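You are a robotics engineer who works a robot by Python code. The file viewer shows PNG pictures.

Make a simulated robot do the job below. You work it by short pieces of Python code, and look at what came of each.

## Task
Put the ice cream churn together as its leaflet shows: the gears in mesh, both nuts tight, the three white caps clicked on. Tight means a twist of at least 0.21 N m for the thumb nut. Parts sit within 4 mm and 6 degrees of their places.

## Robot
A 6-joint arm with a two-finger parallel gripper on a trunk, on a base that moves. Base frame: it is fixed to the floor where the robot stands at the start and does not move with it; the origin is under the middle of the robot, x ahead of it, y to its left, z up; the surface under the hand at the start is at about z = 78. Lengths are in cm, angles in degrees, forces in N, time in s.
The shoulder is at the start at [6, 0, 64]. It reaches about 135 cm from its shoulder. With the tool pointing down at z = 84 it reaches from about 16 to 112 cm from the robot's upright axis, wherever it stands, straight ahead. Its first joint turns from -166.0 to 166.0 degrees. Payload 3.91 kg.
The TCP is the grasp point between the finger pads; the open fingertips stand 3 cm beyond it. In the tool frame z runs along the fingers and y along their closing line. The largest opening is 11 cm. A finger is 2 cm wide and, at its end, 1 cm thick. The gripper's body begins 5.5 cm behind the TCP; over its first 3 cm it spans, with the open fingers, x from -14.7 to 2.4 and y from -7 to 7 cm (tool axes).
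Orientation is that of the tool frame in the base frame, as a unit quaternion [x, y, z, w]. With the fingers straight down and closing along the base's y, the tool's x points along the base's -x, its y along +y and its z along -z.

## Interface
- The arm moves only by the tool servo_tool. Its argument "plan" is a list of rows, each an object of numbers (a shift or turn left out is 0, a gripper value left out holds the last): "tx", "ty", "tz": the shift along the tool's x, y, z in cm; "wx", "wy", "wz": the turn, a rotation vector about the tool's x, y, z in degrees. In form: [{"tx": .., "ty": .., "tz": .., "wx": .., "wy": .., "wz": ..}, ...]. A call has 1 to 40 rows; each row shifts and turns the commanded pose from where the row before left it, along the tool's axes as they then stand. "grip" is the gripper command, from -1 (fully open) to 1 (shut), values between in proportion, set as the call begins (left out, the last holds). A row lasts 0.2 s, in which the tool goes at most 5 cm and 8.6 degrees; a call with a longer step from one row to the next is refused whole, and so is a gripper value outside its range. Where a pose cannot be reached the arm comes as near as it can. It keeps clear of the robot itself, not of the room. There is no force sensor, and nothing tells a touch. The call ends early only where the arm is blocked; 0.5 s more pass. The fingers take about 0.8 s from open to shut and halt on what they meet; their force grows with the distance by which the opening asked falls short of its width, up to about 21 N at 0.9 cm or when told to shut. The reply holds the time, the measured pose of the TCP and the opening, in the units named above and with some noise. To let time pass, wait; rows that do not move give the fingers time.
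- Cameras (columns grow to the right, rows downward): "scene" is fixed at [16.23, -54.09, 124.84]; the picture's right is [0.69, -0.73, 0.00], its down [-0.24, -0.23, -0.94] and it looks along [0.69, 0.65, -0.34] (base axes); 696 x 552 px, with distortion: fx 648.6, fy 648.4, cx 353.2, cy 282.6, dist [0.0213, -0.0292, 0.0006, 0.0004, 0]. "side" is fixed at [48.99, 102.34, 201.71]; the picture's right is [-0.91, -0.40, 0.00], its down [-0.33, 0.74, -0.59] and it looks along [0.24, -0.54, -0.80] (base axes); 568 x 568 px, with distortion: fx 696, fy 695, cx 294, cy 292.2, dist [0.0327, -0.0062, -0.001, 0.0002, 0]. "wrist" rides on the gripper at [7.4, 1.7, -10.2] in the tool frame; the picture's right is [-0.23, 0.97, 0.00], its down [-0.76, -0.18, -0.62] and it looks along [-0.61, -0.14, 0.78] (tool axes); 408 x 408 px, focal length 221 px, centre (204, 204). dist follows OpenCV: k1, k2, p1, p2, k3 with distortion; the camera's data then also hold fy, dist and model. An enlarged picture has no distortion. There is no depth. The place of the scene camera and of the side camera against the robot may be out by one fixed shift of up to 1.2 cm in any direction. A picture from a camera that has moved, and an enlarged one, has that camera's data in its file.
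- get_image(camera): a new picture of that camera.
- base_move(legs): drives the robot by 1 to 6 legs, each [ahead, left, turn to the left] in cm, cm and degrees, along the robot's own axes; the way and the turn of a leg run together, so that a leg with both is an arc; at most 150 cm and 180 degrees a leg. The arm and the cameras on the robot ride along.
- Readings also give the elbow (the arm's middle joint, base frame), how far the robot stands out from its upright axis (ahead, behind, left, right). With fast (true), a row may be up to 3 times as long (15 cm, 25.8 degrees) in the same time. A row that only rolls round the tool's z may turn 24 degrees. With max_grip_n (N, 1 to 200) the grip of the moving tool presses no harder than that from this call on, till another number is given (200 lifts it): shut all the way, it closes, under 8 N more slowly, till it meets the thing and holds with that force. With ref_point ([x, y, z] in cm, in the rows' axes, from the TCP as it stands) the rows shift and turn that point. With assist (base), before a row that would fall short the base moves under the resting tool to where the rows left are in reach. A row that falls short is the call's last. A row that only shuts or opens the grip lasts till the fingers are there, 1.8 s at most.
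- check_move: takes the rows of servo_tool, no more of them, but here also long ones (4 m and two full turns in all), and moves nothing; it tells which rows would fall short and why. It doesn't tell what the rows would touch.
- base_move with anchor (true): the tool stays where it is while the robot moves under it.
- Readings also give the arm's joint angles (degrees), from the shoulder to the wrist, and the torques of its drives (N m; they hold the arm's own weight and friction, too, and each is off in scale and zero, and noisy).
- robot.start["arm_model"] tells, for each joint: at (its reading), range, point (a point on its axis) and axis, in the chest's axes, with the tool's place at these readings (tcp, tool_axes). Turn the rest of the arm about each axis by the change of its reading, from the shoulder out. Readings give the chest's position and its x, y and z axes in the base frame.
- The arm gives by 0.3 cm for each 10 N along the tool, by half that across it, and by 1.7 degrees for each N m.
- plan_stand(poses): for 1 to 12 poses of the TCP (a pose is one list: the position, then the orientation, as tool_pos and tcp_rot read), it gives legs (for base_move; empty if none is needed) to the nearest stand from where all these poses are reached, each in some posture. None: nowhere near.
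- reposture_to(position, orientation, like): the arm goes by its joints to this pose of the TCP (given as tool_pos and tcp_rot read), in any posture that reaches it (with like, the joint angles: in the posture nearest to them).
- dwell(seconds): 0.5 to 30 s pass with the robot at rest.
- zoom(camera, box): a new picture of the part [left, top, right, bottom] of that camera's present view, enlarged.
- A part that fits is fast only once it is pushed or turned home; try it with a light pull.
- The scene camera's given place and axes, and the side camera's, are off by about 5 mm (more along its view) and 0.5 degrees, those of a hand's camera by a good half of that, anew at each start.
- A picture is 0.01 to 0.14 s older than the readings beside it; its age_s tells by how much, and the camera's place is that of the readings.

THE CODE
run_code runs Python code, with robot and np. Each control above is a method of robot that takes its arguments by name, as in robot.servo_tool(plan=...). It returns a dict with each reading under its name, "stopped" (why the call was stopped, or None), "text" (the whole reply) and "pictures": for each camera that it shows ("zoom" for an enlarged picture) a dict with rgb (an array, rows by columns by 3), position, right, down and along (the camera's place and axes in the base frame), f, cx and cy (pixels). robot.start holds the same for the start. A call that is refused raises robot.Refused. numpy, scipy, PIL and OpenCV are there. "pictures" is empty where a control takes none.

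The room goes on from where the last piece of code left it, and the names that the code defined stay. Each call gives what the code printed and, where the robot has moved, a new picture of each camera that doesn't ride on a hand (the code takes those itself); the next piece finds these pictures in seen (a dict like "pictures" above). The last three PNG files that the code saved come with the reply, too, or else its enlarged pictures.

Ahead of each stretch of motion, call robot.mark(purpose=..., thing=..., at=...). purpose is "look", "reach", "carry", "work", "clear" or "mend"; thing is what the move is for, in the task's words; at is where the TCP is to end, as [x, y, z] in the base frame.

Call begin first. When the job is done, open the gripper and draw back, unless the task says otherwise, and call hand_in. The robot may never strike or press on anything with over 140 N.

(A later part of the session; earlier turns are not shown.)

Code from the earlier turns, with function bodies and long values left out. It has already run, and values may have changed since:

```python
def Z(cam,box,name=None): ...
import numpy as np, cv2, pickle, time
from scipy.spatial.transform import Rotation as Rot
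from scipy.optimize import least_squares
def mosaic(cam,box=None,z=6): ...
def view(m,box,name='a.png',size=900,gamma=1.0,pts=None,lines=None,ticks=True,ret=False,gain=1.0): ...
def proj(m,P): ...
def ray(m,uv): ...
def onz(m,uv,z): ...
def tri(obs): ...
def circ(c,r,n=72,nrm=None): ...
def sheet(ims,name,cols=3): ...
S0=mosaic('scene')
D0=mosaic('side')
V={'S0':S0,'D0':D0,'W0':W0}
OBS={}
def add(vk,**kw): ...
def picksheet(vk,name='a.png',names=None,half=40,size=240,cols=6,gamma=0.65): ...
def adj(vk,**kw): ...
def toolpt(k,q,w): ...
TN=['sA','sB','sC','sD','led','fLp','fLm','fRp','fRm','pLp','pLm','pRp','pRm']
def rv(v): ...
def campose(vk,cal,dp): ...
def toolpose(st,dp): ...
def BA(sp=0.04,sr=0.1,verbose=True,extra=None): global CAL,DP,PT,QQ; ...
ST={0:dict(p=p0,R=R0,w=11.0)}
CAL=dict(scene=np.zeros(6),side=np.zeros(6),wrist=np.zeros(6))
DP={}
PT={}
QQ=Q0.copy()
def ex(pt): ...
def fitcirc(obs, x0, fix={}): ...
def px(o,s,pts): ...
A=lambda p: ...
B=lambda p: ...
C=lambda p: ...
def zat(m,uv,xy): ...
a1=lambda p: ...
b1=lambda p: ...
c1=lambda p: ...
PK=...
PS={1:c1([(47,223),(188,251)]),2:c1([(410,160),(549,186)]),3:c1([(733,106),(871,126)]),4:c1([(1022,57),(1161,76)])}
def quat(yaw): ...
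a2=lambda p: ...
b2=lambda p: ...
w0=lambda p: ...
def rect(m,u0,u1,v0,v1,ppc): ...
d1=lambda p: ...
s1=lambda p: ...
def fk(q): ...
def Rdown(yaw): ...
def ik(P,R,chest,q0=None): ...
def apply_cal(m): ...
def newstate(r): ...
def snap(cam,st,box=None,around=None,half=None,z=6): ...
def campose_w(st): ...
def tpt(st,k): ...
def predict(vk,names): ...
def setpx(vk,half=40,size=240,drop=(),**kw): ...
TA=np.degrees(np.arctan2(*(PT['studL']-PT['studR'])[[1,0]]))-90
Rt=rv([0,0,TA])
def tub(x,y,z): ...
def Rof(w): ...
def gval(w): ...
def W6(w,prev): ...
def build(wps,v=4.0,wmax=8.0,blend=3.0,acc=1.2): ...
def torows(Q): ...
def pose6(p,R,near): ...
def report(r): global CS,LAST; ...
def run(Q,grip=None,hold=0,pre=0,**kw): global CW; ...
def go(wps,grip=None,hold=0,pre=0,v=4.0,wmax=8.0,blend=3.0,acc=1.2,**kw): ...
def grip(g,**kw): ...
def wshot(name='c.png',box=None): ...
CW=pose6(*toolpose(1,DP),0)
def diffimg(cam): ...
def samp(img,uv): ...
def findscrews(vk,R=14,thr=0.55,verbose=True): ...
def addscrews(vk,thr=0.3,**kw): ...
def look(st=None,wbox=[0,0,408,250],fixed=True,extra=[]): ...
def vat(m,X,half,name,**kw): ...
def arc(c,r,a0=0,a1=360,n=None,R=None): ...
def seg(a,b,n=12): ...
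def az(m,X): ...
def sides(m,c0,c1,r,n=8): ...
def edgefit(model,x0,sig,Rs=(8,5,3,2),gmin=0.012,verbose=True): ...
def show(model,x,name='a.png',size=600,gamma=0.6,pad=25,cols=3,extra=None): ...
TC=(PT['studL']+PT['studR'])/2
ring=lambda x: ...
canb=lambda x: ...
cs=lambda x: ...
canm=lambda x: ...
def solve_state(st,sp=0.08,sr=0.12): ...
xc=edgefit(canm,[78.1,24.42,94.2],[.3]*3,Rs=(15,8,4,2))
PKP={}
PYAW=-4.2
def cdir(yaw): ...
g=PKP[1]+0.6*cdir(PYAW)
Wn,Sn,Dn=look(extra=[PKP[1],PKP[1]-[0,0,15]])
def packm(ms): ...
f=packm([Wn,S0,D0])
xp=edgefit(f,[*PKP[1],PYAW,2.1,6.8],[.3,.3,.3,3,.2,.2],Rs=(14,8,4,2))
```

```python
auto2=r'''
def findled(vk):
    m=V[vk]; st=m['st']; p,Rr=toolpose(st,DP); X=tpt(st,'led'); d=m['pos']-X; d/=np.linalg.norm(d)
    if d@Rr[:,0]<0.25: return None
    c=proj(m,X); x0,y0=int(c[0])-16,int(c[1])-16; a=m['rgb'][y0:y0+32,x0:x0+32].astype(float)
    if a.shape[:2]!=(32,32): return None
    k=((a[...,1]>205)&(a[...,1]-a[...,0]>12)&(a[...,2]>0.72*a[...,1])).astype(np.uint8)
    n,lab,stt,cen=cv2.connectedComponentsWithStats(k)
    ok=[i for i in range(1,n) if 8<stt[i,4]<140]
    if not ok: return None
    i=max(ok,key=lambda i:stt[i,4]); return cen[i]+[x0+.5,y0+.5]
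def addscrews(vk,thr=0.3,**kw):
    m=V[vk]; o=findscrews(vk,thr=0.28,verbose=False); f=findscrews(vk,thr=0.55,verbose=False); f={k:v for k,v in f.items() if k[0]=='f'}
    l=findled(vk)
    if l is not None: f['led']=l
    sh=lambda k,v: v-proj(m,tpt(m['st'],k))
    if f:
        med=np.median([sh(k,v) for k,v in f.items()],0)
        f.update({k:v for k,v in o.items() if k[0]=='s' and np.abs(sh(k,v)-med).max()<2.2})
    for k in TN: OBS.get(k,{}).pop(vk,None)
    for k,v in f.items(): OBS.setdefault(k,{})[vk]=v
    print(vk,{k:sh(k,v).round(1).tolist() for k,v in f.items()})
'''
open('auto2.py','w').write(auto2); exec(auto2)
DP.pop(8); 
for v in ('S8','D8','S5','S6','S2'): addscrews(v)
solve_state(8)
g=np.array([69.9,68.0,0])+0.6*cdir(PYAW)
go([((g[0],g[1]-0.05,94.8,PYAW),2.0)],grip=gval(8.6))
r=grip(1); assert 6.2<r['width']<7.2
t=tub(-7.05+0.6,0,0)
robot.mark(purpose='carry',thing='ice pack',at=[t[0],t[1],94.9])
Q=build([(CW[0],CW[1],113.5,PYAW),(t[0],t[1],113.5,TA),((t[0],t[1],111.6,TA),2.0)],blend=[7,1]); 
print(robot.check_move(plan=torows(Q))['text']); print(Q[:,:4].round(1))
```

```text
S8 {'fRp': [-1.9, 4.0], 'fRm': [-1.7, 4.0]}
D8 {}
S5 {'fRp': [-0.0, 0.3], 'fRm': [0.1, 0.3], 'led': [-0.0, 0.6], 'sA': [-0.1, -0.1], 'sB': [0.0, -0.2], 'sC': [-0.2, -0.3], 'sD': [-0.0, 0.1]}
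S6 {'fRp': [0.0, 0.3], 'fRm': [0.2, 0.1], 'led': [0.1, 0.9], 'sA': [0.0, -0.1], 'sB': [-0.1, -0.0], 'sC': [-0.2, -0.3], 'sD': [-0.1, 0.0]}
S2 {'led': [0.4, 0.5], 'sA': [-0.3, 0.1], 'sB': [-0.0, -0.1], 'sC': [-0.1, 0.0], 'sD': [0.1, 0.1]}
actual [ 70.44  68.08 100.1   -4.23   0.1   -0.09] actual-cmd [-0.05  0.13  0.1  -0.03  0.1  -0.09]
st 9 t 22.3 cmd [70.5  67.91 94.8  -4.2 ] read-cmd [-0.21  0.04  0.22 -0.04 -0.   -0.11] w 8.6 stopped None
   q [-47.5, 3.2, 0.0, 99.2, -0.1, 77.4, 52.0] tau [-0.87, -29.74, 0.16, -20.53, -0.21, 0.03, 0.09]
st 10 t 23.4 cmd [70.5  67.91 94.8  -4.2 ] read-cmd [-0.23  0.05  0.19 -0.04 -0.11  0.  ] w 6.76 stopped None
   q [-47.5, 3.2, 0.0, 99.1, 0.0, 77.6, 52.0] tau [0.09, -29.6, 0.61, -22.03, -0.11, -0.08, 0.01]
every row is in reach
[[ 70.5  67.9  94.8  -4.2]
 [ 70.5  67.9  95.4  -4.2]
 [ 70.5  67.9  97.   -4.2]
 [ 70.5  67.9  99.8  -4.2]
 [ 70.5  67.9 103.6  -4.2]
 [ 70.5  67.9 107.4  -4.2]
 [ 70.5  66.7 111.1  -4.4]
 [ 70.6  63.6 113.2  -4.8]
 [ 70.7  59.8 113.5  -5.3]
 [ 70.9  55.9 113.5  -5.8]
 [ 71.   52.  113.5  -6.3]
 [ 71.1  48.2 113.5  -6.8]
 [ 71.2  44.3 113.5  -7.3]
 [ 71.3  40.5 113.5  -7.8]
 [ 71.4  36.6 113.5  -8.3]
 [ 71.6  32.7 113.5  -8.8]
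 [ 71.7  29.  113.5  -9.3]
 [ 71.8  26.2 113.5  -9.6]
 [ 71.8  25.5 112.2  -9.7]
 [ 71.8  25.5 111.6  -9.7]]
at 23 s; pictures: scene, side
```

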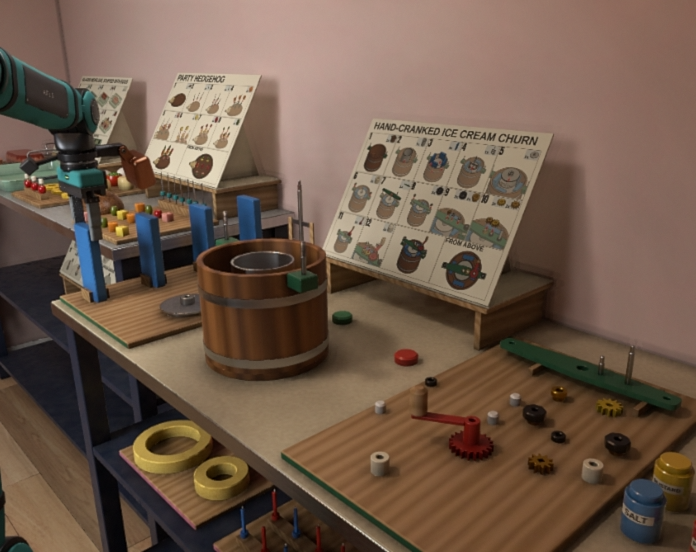

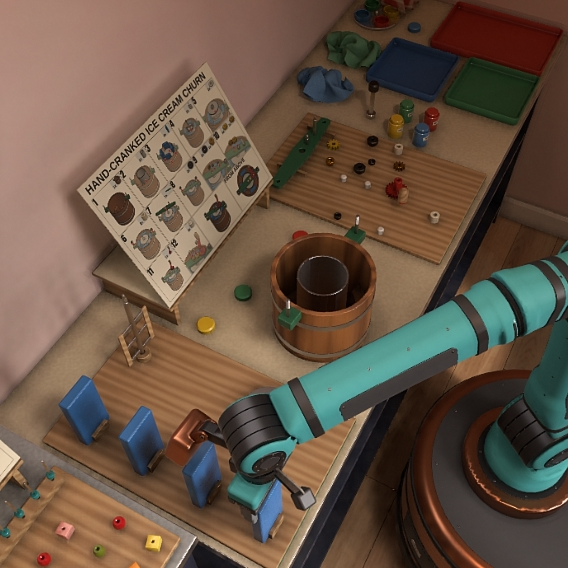

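```python
r=run(Q)
Wn,Sn,Dn=look(extra=[tub(-7,0,94),tub(-7,4,94),tub(-7,-4,94)]); a=solve_state(CS)
def packm2(ms):
    # x: top centre, yaw, tilt x, tilt y
    def f(x):
        c=np.array(x[:3]); R=rv([x[4],x[5],0])@rv([0,0,x[3]]); a,b=1.05,3.39; out=[]; rr=0.3
        P=lambda u,v,w: c+R@np.array([u,v,w])
        for m in ms:
            d=R.T@(m['pos']-c); sx=np.sign(d[0])
            cs=np.array([(u*(a-rr),v*(b-rr)) for u in (1,-1) for v in (1,-1)]); e=cs-d[:2]; an=np.arctan2(-d[0]*e[:,1]+d[1]*e[:,0],e@(-d[:2]))
            for i,sg in ((an.argmin(),-1),(an.argmax(),1)):
                t=e[i]/np.linalg.norm(e[i]); q=cs[i]+sg*rr*np.array([-t[1],t[0]])
                out+=[(m,seg(P(*q,-2.8),P(*q,-14.4),24))]
            t=np.array([-sx*(a-rr)-d[0],-rr-d[2]]); t/=np.linalg.norm(t); n=np.array([t[1],-t[0]]); n*=np.sign(n[1])
            if m['cam']=='wrist': out+=[(m,seg(P(-sx*(a-rr)+rr*n[0],-b+.5,-rr+rr*n[1]),P(-sx*(a-rr)+rr*n[0],b-.5,-rr+rr*n[1])))]
            t=np.array([sx*(a-rr)-d[0],-15+rr-d[2]]); t/=np.linalg.norm(t); n=np.array([t[1],-t[0]]); n*=-np.sign(n[1])
            out+=[(m,seg(P(sx*(a-rr)+rr*n[0],-b+.5,-15+rr+rr*n[1]),P(sx*(a-rr)+rr*n[0],b-.5,-15+rr+rr*n[1])))]
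        return out
    return f
def intub(P): return Rt.T@(np.asarray(P)-[TC[0],TC[1],0])
def packcheck(ms,off):
    f=packm2(ms); c0=a[:3]-off*cdir(a[3])+[0,0,-0.9]
    x=edgefit(f,[*c0,a[3],0,0],[.3,.3,.2,2,2,2],Rs=(12,8,4,2)); show(f,x)
    bot=x[:3]+rv([x[4],x[5],0])@[0,0,-15]; print('top',intub(x[:3]),'bottom',intub(bot),'yaw-TA',x[3]-TA); return x
xp=packcheck([Wn,Sn,Dn],0.6)
```

```text
st 11 t 27.8 cmd [ 71.78  25.51 111.6   -9.73] read-cmd [-0.23 -0.1   0.14 -0.03 -0.01 -0.11] w 6.76 stopped None
   q [-4.8, -14.8, 0.0, 99.3, 0.0, 95.3, 14.8] tau [-0.34, -10.95, -0.19, -21.96, -0.02, 0.01, 0.05]
wrist-cmd [-0.13  0.04  0.02  0.01  0.08 -0.02]
S11 {'fRp': [0.7, 5.5], 'fRm': [0.8, 5.6], 'led': [1.2, 5.9], 'sA': [1.0, 4.8], 'sB': [1.0, 4.8], 'sC': [1.1, 5.0], 'sD': [1.2, 5.6]}
D11 {'fLp': [-2.9, 4.2], 'fLm': [-2.9, 4.4]}
actual [ 71.6   25.48 111.61  -9.72   0.03  -0.07] actual-cmd [-0.18 -0.04  0.01  0.    0.03 -0.07]
fit [ 71.206  25.549 110.835 -10.072  -0.075   0.007] used 184/192 med err 0.29
top [ -7.019  -0.061 110.835] bottom [-7.018 -0.081 95.835] yaw-TA -0.34578668790974376
at 28 s; pictures: scene, side, a.png
```

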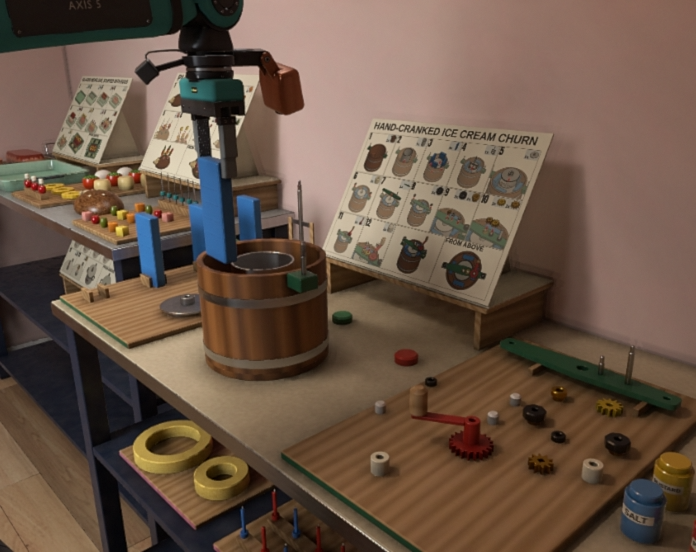

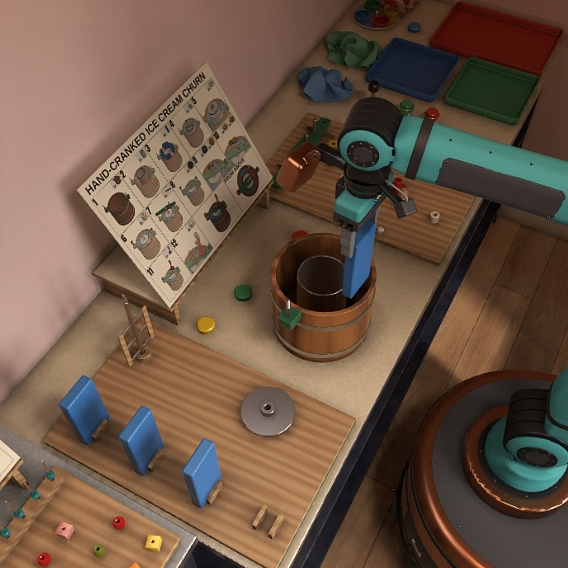

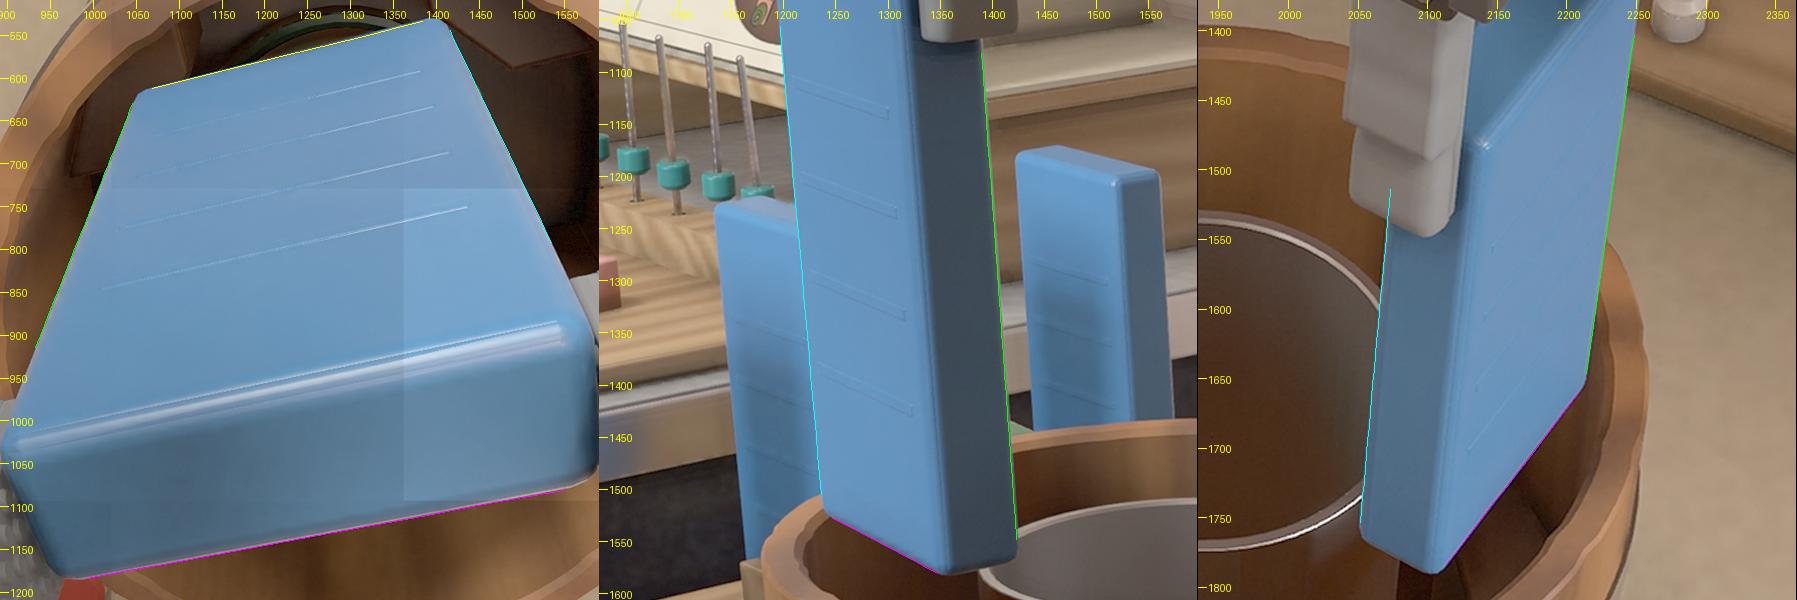

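```python
snap('scene',CS,around=circ(tub(0,0,94),5),half=3); snap('side',CS,around=circ(tub(0,0,94),5),half=3)
canm=lambda x:[(Sn,arc(x[:3],4.98,-60,100)),(Sn,arc(x[:3],4.98,240,300)),(Dn,arc(x[:3],4.98,-100,150))]
xc=edgefit(canm,[78.15,24.44,94.1],[.3]*3,Rs=(4,3,2)); show(canm,xc,'b.png',size=600); print(intub(xc))
ZF=xc[2]-15.0
dz=xp[2]-15-ZF; d=Rt@np.array([-0.03,0.06,0])
r=go([((CW[0]+d[0],CW[1]+d[1],104,TA),3.0),((CW[0]+d[0],CW[1]+d[1],CW[2]-dz-0.05,TA),1.5)],blend=2)
wshot('a.png')
```

```text
fit [78.235 24.469 94.074] used 79/80 med err 0.26
[ 0.091  0.062 94.074]
st 12 t 31.1 cmd [71.76 25.58 94.79 -9.73] read-cmd [-0.11 -0.24  0.06 -0.03  0.11 -0.01] w 6.76 stopped None
   q [-4.7, -15.1, 0.0, 117.1, 0.1, 77.9, 14.7] tau [-0.27, -10.08, 0.15, -21.59, 0.03, 0.01, 0.06]
at 31 s; pictures: scene, side, b.png, a.png
```

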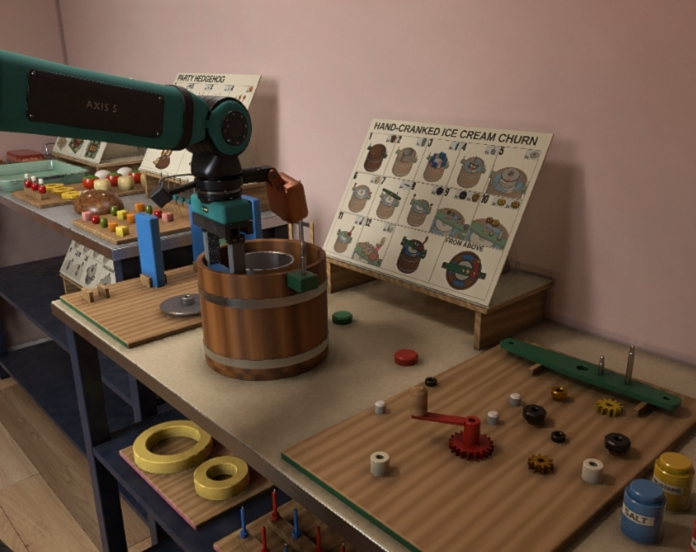

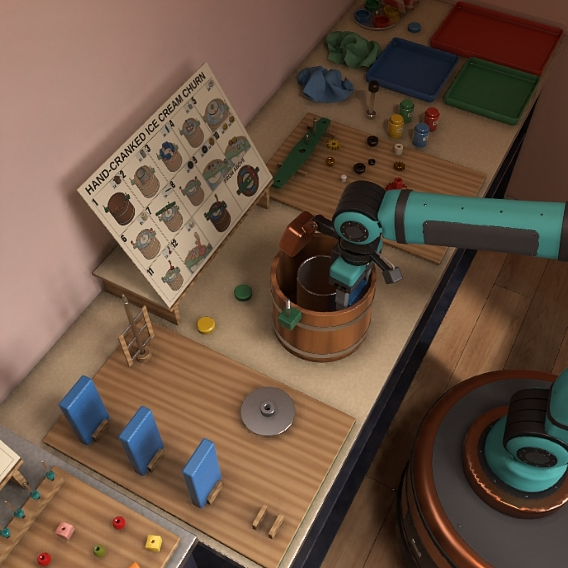

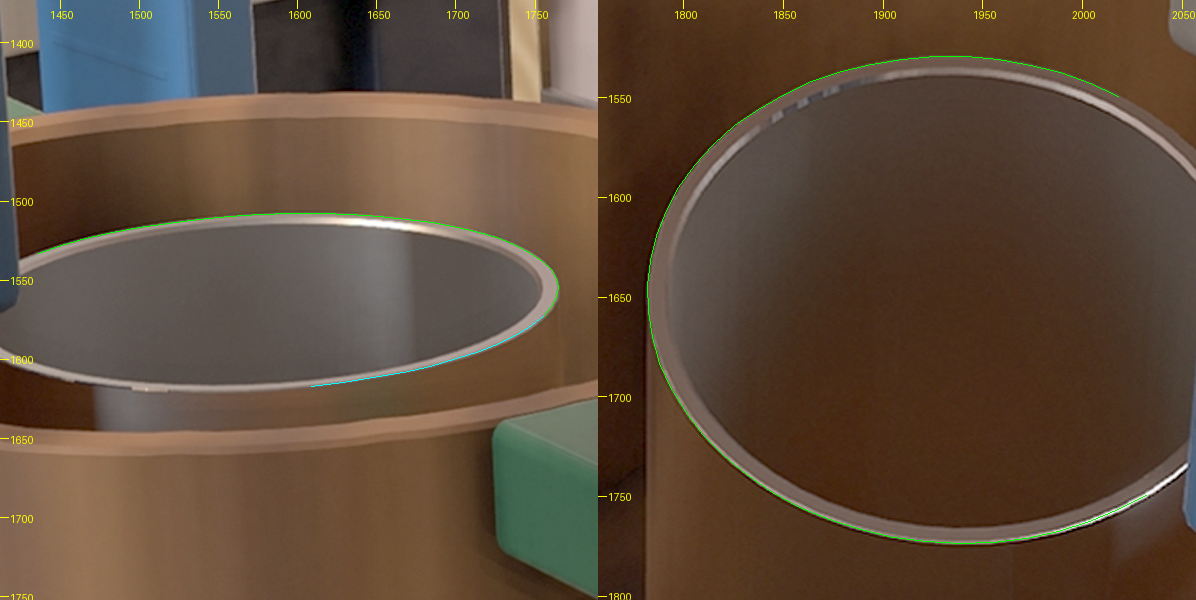

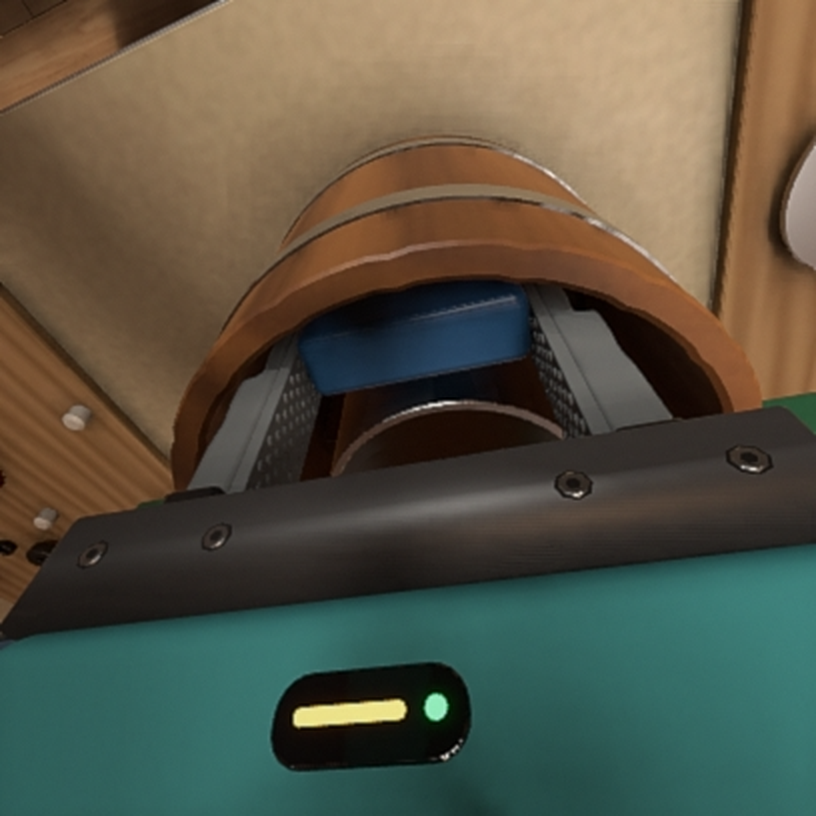

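```python
def to_pack(k,off,via=None):
    g=PKP[k]+off*cdir(PYAW)
    robot.mark(purpose='clear',thing='ice pack',at=[CW[0],CW[1],105])
    grip(gval(7.25))
    robot.mark(purpose='reach',thing='ice pack',at=[g[0],g[1],94.8])
    w=[((CW[0],CW[1],100),3.0),(CW[0],CW[1],107)]+(via or [])+[(g[0],g[1],106,PYAW),((g[0],g[1],99.5,PYAW),2.5)]
    Q=build(w,blend=[1,3.5]+[6]*len(via or [])+[3]); n=int(np.argmax(Q[:,2]>99.5))
    r=run(Q)
to_pack(2,0.6)
Wn=snap('wrist',CS,[100,50,320,210]); solve_state(CS)
def packtop(k):
    f=packm([Wn]); g=lambda x:f([x[0],x[1],94.03,x[2],2.07,6.78])
    x=edgefit(g,[*PKP[k][:2],PYAW],[.3,.3,2],Rs=(16,8,4,2)); show(g,x,size=700); print('vs fixed cams',x[:2]-PKP[k][:2]); return x
xk=packtop(2)
```

```text
st 13 t 31.7 cmd [71.76 25.58 94.79 -9.73] read-cmd [-0.09 -0.13  0.05 -0.03 -0.11  0.01] w 7.3 stopped None
   q [-4.8, -15.1, 0.0, 117.2, 0.0, 77.9, 14.9] tau [-0.02, -10.12, 0.73, -20.96, -0.05, 0.0, 0.12]
st 14 t 36.7 cmd [82.94 67.   99.5  -4.2 ] read-cmd [-0.2  -0.12  0.26 -0.16 -0.11  0.23] w 7.3 stopped None
   q [-39.5, 10.8, 0.0, 85.0, 0.0, 84.3, 44.1] tau [0.38, -37.08, 0.15, -21.15, -0.18, -0.18, 0.06]
actual [82.68 66.94 99.69 -4.36 -0.13  0.26] actual-cmd [-0.26 -0.06  0.19 -0.16 -0.13  0.26]
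fit [82.466 67.04  -5.866] used 51/62 med err 0.20
vs fixed cams [ 0.126 -0.003]
at 37 s; pictures: scene, side, a.png
```

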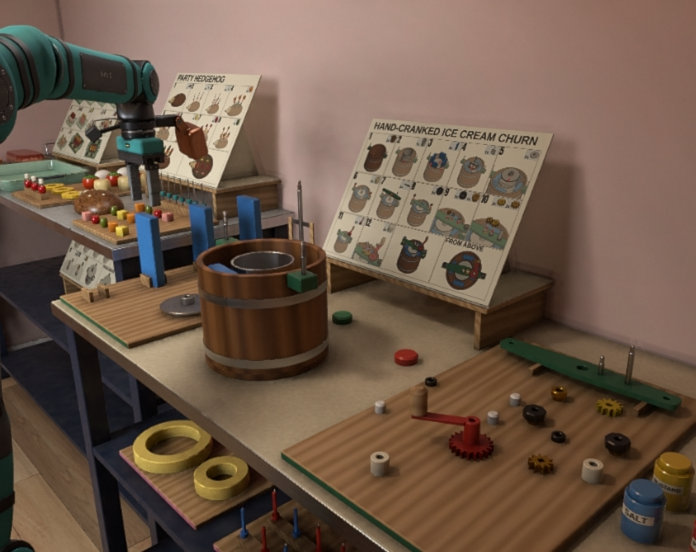

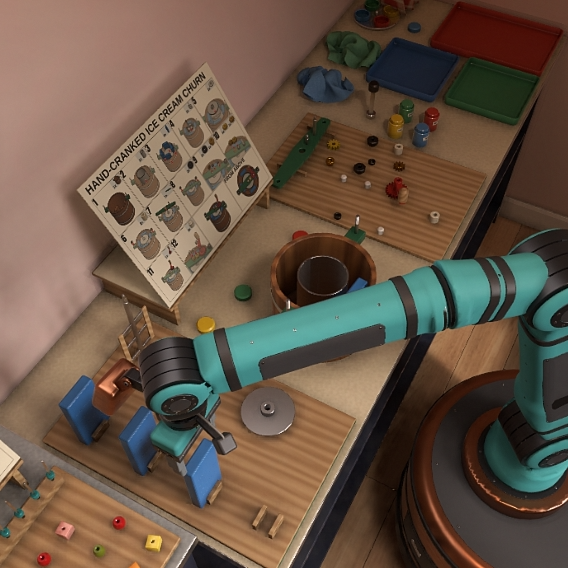

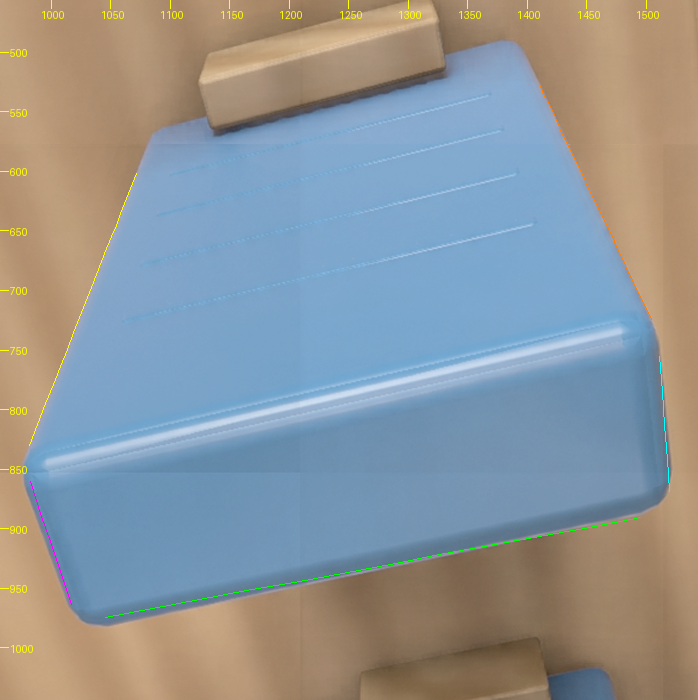

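```python
def pick_pack(k,off,bias=(0.15,0.0)):
    g=PKP[k]+off*cdir(PYAW)
    go([((g[0]+bias[0],g[1]+bias[1],94.8,PYAW),1.8)],grip=gval(8.6))
    r=grip(1); assert 6.4<r['width']<7.1, r['width']
pick_pack(2,0.6)
t=tub(0,7.05-0.55,0)+[0.12,0.03,0]; yw=TA-90
robot.mark(purpose='carry',thing='ice pack',at=[t[0],t[1],94.8])
Q=build([(CW[0],CW[1],99,PYAW),(CW[0],CW[1]-2,118,-35),(t[0],t[1],118,yw),((t[0],t[1],111.6,yw),2.5)],blend=[1.5,7,2]); 
print(robot.check_move(plan=torows(Q))['text'],len(Q))
r=run(Q)
Wn,Sn,Dn=look(extra=[tub(0,7,94),tub(4,7,94),tub(-4,7,94)]); a=solve_state(CS)
xp=packcheck([Wn,Sn,Dn],0.55)
```

```text
st 15 t 38.3 cmd [83.09 67.   94.8  -4.2 ] read-cmd [-0.24  0.    0.03 -0.16 -0.22  0.35] w 8.56 stopped None
   q [-39.4, 11.4, 0.0, 89.3, 0.0, 79.5, 44.1] tau [-0.43, -37.84, 0.52, -21.26, -0.18, -0.03, 0.16]
st 16 t 39.3 cmd [83.09 67.   94.8  -4.2 ] read-cmd [-0.23  0.02  0.06 -0.16 -0.11  0.23] w 6.77 stopped None
   q [-39.4, 11.3, 0.0, 89.3, 0.0, 79.4, 44.1] tau [-0.13, -39.03, -0.32, -21.32, -0.27, -0.14, 0.07]
every row is in reach 21
st 17 t 44.5 cmd [ 79.35  30.86 111.6  -99.73] read-cmd [-0.22 -0.16  0.17 -0.   -0.24  0.1 ] w 6.77 stopped None
   q [-10.0, -6.9, 0.0, 92.2, -0.2, 94.6, 110.1] tau [-0.32, -18.95, -0.08, -21.46, -0.29, 0.03, 0.06]
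wrist-cmd [-0.07 -0.16  0.14 -0.01  0.02  0.04]
S17 {'fRp': [1.3, 3.0], 'fRm': [1.3, 3.2]}
D17 {'led': [-4.6, 3.0], 'sB': [-4.4, 2.6], 'sC': [-4.5, 3.1], 'sD': [-4.9, 3.1]}
actual [ 79.23  30.79 111.69 -99.76  -0.16   0.07] actual-cmd [-0.13 -0.07  0.09 -0.03 -0.16  0.07]
fit [ 79.313  31.329 111.053 -99.582  -0.092   0.211] used 186/192 med err 0.56
top [ -0.005   7.005 111.053] bottom [-0.056  6.972 96.053] yaw-TA -89.85553797206683
at 44 s; pictures: scene, side, a.png
```

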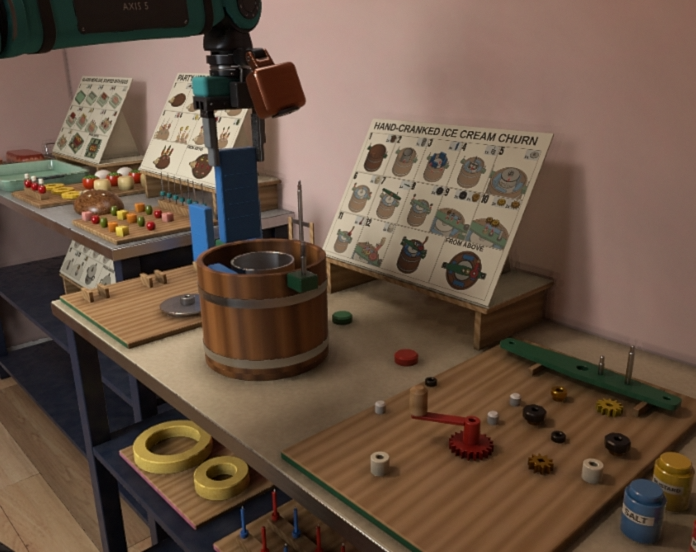

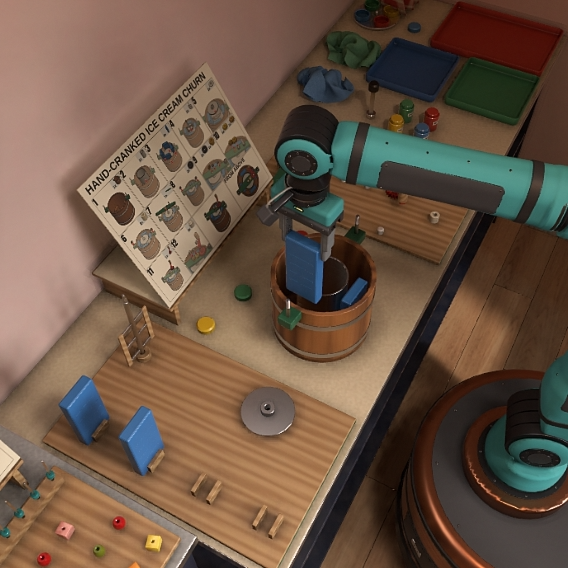

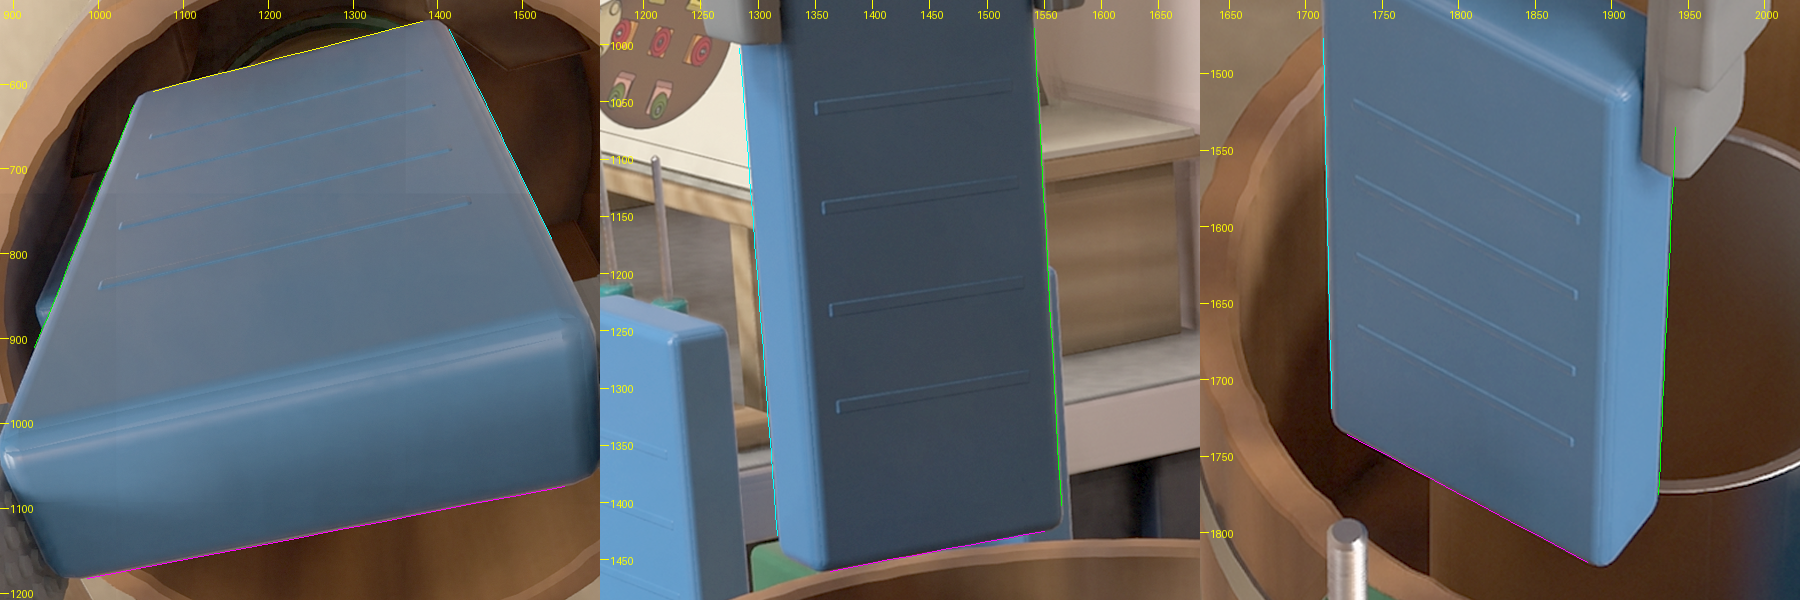

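```python
def lower_pack(xp,target):
    mid=xp[:3]+rv([xp[4],xp[5],0])@[0,0,-11]; d=Rt@(np.array([*target,0])-intub(mid)); dz=xp[2]-15-ZF
    print('corr',d[:2],dz)
    return go([((CW[0]+d[0],CW[1]+d[1],104),3.0),((CW[0]+d[0],CW[1]+d[1],CW[2]-dz-0.03),1.5)],blend=2)
r=lower_pack(xp,(0,7.05)); wshot('a.png')
```

```text
corr [0.053 0.061] 16.979094624728432
st 18 t 47.3 cmd [ 79.41  30.92  94.59 -99.73] read-cmd [-0.05 -0.07  0.26 -0.   -0.07  0.09] w 6.77 stopped None
   q [-10.1, -7.0, 0.0, 110.0, -0.1, 76.8, 110.2] tau [0.35, -18.12, -0.07, -21.15, -0.33, 0.11, 0.15]
at 47 s; pictures: scene, side, a.png
```

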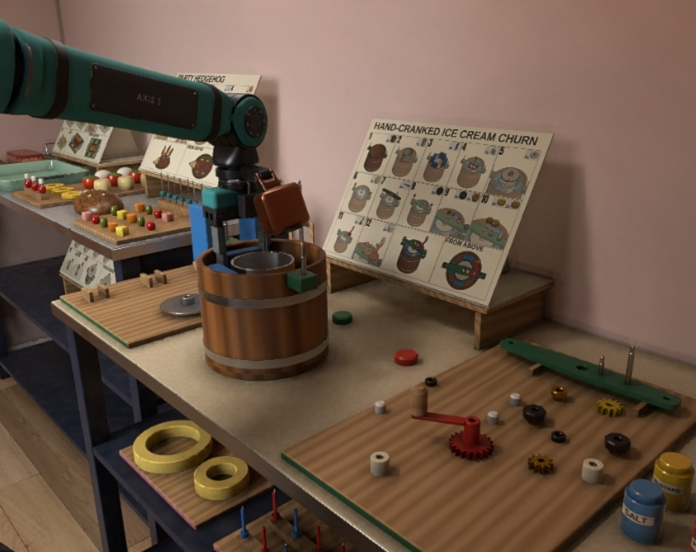

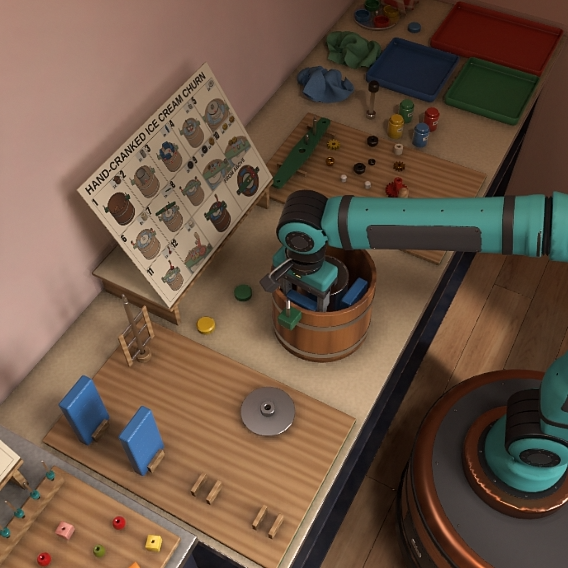

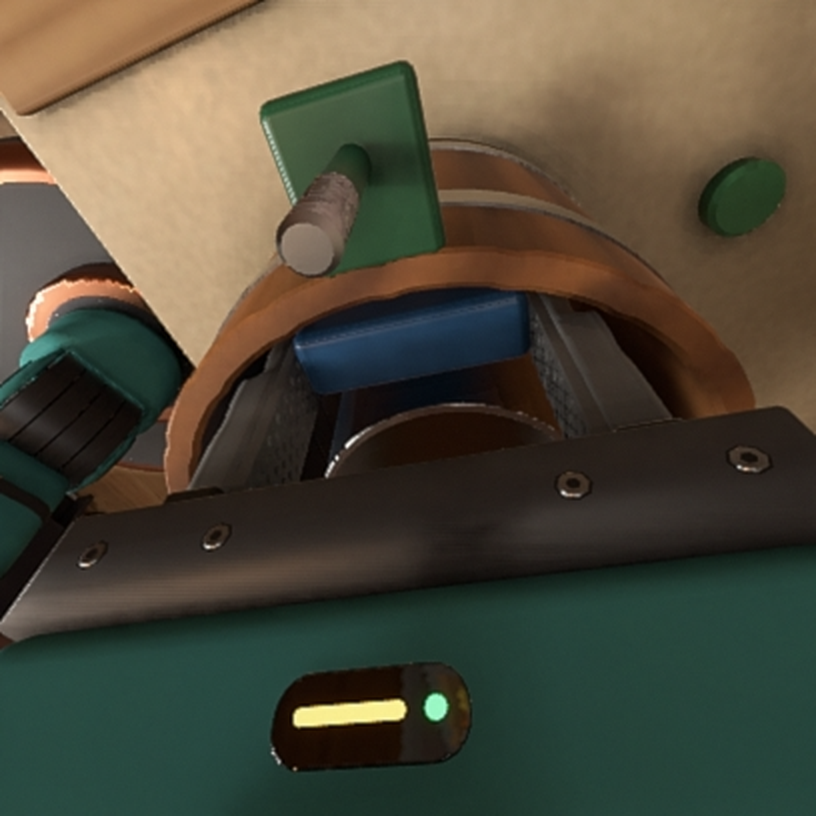

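```python
Wn,Sn,Dn=look(wbox=[110,40,210,160]); solve_state(CS); cal18=CS
def ptfit(m,k,r,R=(20,10,5,3),X=None,arcs=((0,360),)):
    X=PT[k] if X is None else X
    f=lambda x:[(m,arc([x[0],x[1],X[2]],x[2],a0,a1)) for a0,a1 in arcs]
    x=edgefit(f,[X[0],X[1],r],[.3,.3,.03],Rs=R); return f,x,proj(m,[x[0],x[1],X[2]])
f,x,uv=ptfit(Wn,'studL',0.3); show(f,x,'b.png',size=500,pad=50); print(PT['studL'])
to_pack(3,0.6)
Wn=snap('wrist',CS,[100,50,320,210]); solve_state(CS); xk=packtop(3)
```

```text
wrist-cmd [ 0.09 -0.07  0.05  0.    0.09 -0.02]
S18 {'fRp': [-3.1, 3.1], 'fRm': [-3.1, 3.2]}
D18 {'led': [0.6, 4.5], 'sA': [0.9, 4.3], 'sB': [0.5, 4.1], 'sC': [0.5, 4.2], 'sD': [0.7, 4.4]}
actual [ 79.31  30.93  94.76 -99.72  -0.04   0.04] actual-cmd [-0.09  0.01  0.17  0.   -0.04  0.04]
fit [80.157 36.436  0.297] used 52/61 med err 0.27
[80.189 36.442 99.887]
st 19 t 48.1 cmd [ 79.41  30.92  94.59 -99.73] read-cmd [-0.05 -0.09  0.24 -0.   -0.07  0.09] w 7.25 stopped None
   q [-10.1, -6.9, 0.0, 110.0, -0.1, 76.8, 110.1] tau [0.85, -18.28, -0.14, -20.44, -0.27, 0.24, 0.0]
st 20 t 53.4 cmd [95.41 66.06 99.5  -4.2 ] read-cmd [-0.18 -0.29  0.19 -0.39 -0.   -0.11] w 7.25 stopped None
   q [-33.1, 20.4, 0.0, 71.7, -0.1, 87.7, 37.9] tau [0.38, -46.37, 0.59, -21.35, -0.06, -0.05, 0.04]
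actual [95.23 65.81 99.65 -4.53 -0.03 -0.04] actual-cmd [-0.18 -0.25  0.15 -0.33 -0.03 -0.04]
fit [94.816 66.057 -4.723] used 59/62 med err 0.14
vs fixed cams [ 0.003 -0.042]
at 53 s; pictures: scene, side, b.png, a.png
```

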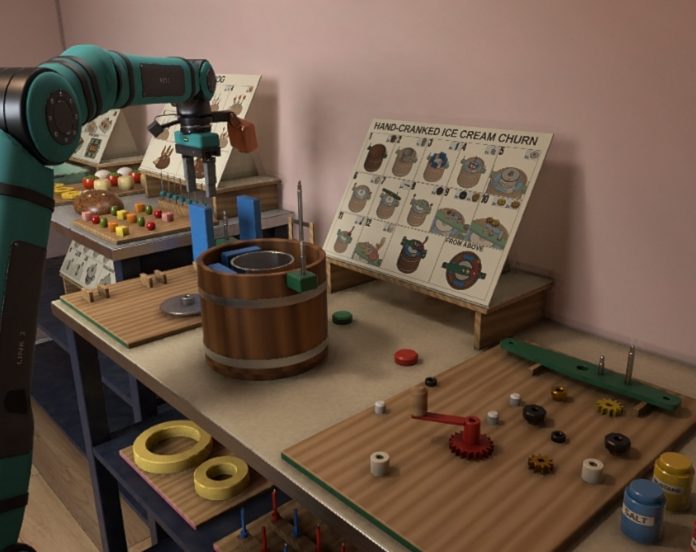

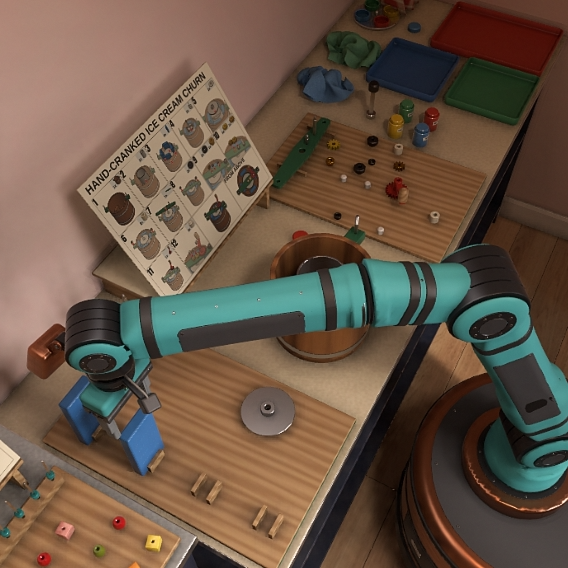

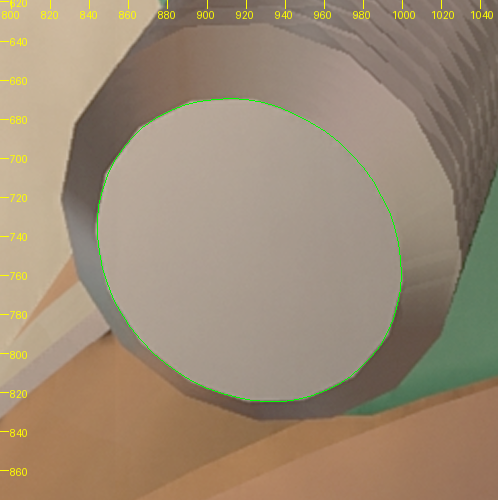

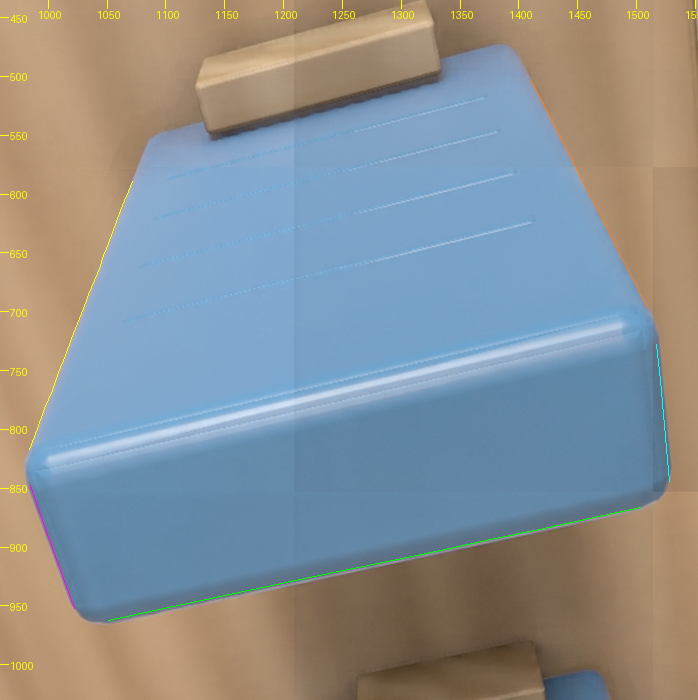

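```python
OBS['studL']['W18']=uv
pick_pack(3,0.6,bias=(0.18,0.17))
t=tub(0,-7.05+0.58,0)+[0.14,0.05,0]; yw=TA+90
robot.mark(purpose='carry',thing='ice pack',at=[t[0],t[1],94.7])
Q=build([(CW[0],CW[1],100,PYAW),(CW[0]-3,CW[1]-6,118,15),(t[0],t[1],118,yw),((t[0],t[1],111.5,yw),2.5)],blend=[1.5,7,2]); 
txt=robot.check_move(plan=torows(Q))['text']; print(txt,len(Q)); assert 'every row' in txt
r=run(Q)
Wn,Sn,Dn=look(extra=[tub(0,-7,94),tub(4,-7,94),tub(-4,-7,94)]); a=solve_state(CS)
xp=packcheck([Wn,Sn,Dn],0.58)
```

```text
st 21 t 54.8 cmd [95.59 66.23 94.8  -4.2 ] read-cmd [-0.14 -0.04  0.2   0.19 -0.11  0.12] w 8.55 stopped None
   q [-33.3, 20.8, 0.0, 76.0, -0.1, 83.1, 37.6] tau [0.03, -47.31, 0.5, -21.19, -0.22, -0.1, 0.16]
st 22 t 55.7 cmd [95.59 66.23 94.8  -4.2 ] read-cmd [-0.1  -0.02  0.25  0.19 -0.11  0.23] w 6.77 stopped None
   q [-33.3, 20.9, 0.0, 75.7, -0.1, 83.4, 37.6] tau [-0.48, -45.04, 0.24, -20.86, -0.08, 0.03, 0.1]
every row is in reach 23
st 23 t 61.2 cmd [ 77.18  18.1  111.5   80.27] read-cmd [ 0.07 -0.07  0.21 -0.09 -0.16  0.01] w 6.77 stopped None
   q [4.4, -9.5, 0.0, 94.8, -0.1, 94.7, -84.3] tau [-0.69, -17.18, 0.61, -21.17, -0.05, 0.12, 0.16]
wrist-cmd [-0.14  0.04  0.06 -0.03 -0.25  0.07]
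S23 {'fLp': [-1.6, 5.3], 'fLm': [-1.6, 5.3], 'led': [-1.4, 6.5], 'sA': [-1.4, 6.0], 'sB': [-1.5, 6.1], 'sC': [-1.8, 6.1], 'sD': [-1.9, 6.2]}
D23 {}
actual [ 77.21  18.06 111.58  80.21  -0.16   0.08] actual-cmd [ 0.03 -0.04  0.08 -0.06 -0.16  0.08]
fit [ 77.111  17.552 110.642  79.951  -0.388  -0.192] used 171/192 med err 0.50
top [  0.151  -6.945 110.642] bottom [ 0.218 -7.037 95.643] yaw-TA 89.67751001362694
at 61 s; pictures: scene, side, a.png
```

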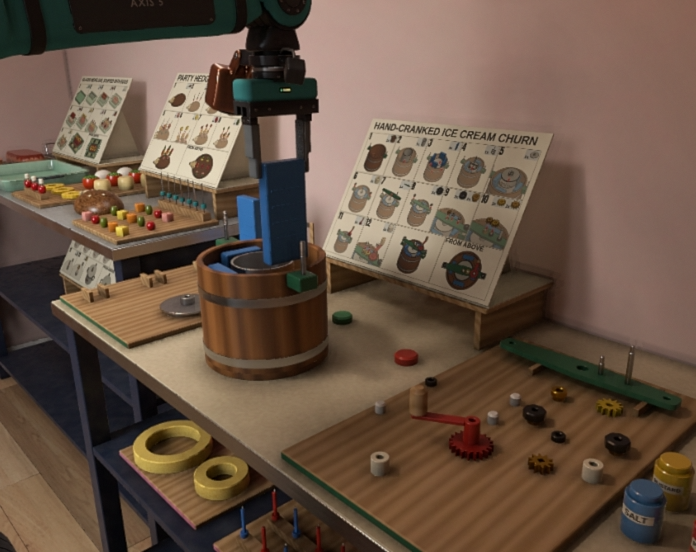

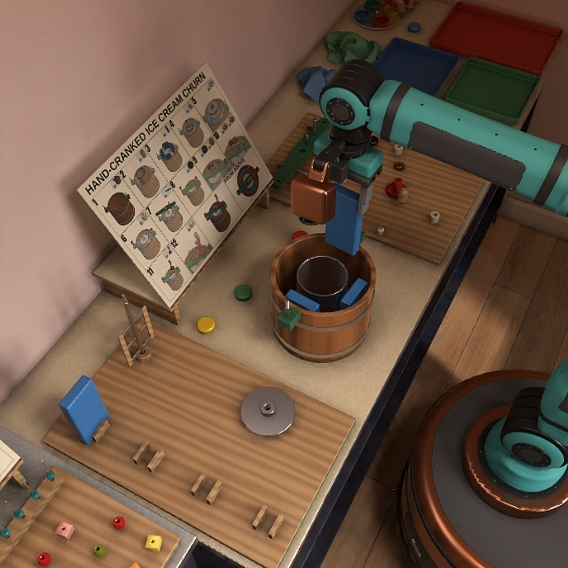

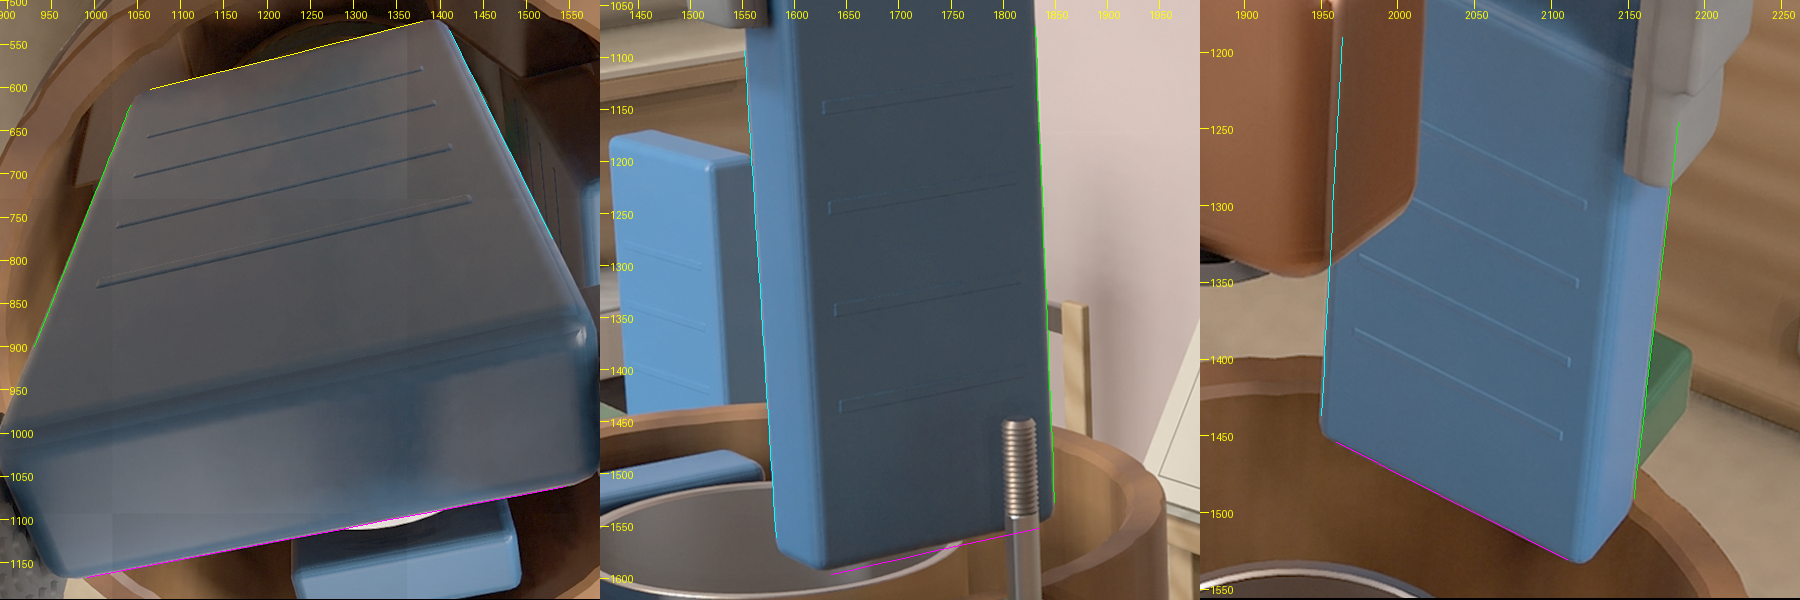

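```python
def packcheck(ms,off,dz=-0.75):
    f=packm2(ms); c0=a[:3]-off*cdir(a[3])+[0,0,dz]
    x=edgefit(f,[*c0,a[3],0,0],[.3,.3,.2,2,2,2],Rs=(8,6,4,2)); show(f,x,'b.png')
    bot=x[:3]+rv([x[4],x[5],0])@[0,0,-15]; print('top',intub(x[:3]),'bottom',intub(bot),'yaw-TA',x[3]-TA); return x
xp=packcheck([Wn,Sn,Dn],0.58)
assert abs(xp[2]-110.8)<0.15
r=lower_pack(xp,(0,-7.05)); wshot('a.png')
```

```text
fit [ 77.111  17.551 110.644  79.936  -0.382  -0.189] used 171/192 med err 0.51
top [  0.152  -6.947 110.644] bottom [ 0.217 -7.037 95.644] yaw-TA 89.66238634141098
Traceback (most recent call last):
  File "code40", line 7, in <module>
    assert abs(xp[2]-110.8)<0.15
           ^^^^^^^^^^^^^^^^^^^^^
AssertionError
at 61 s; pictures: b.png
```

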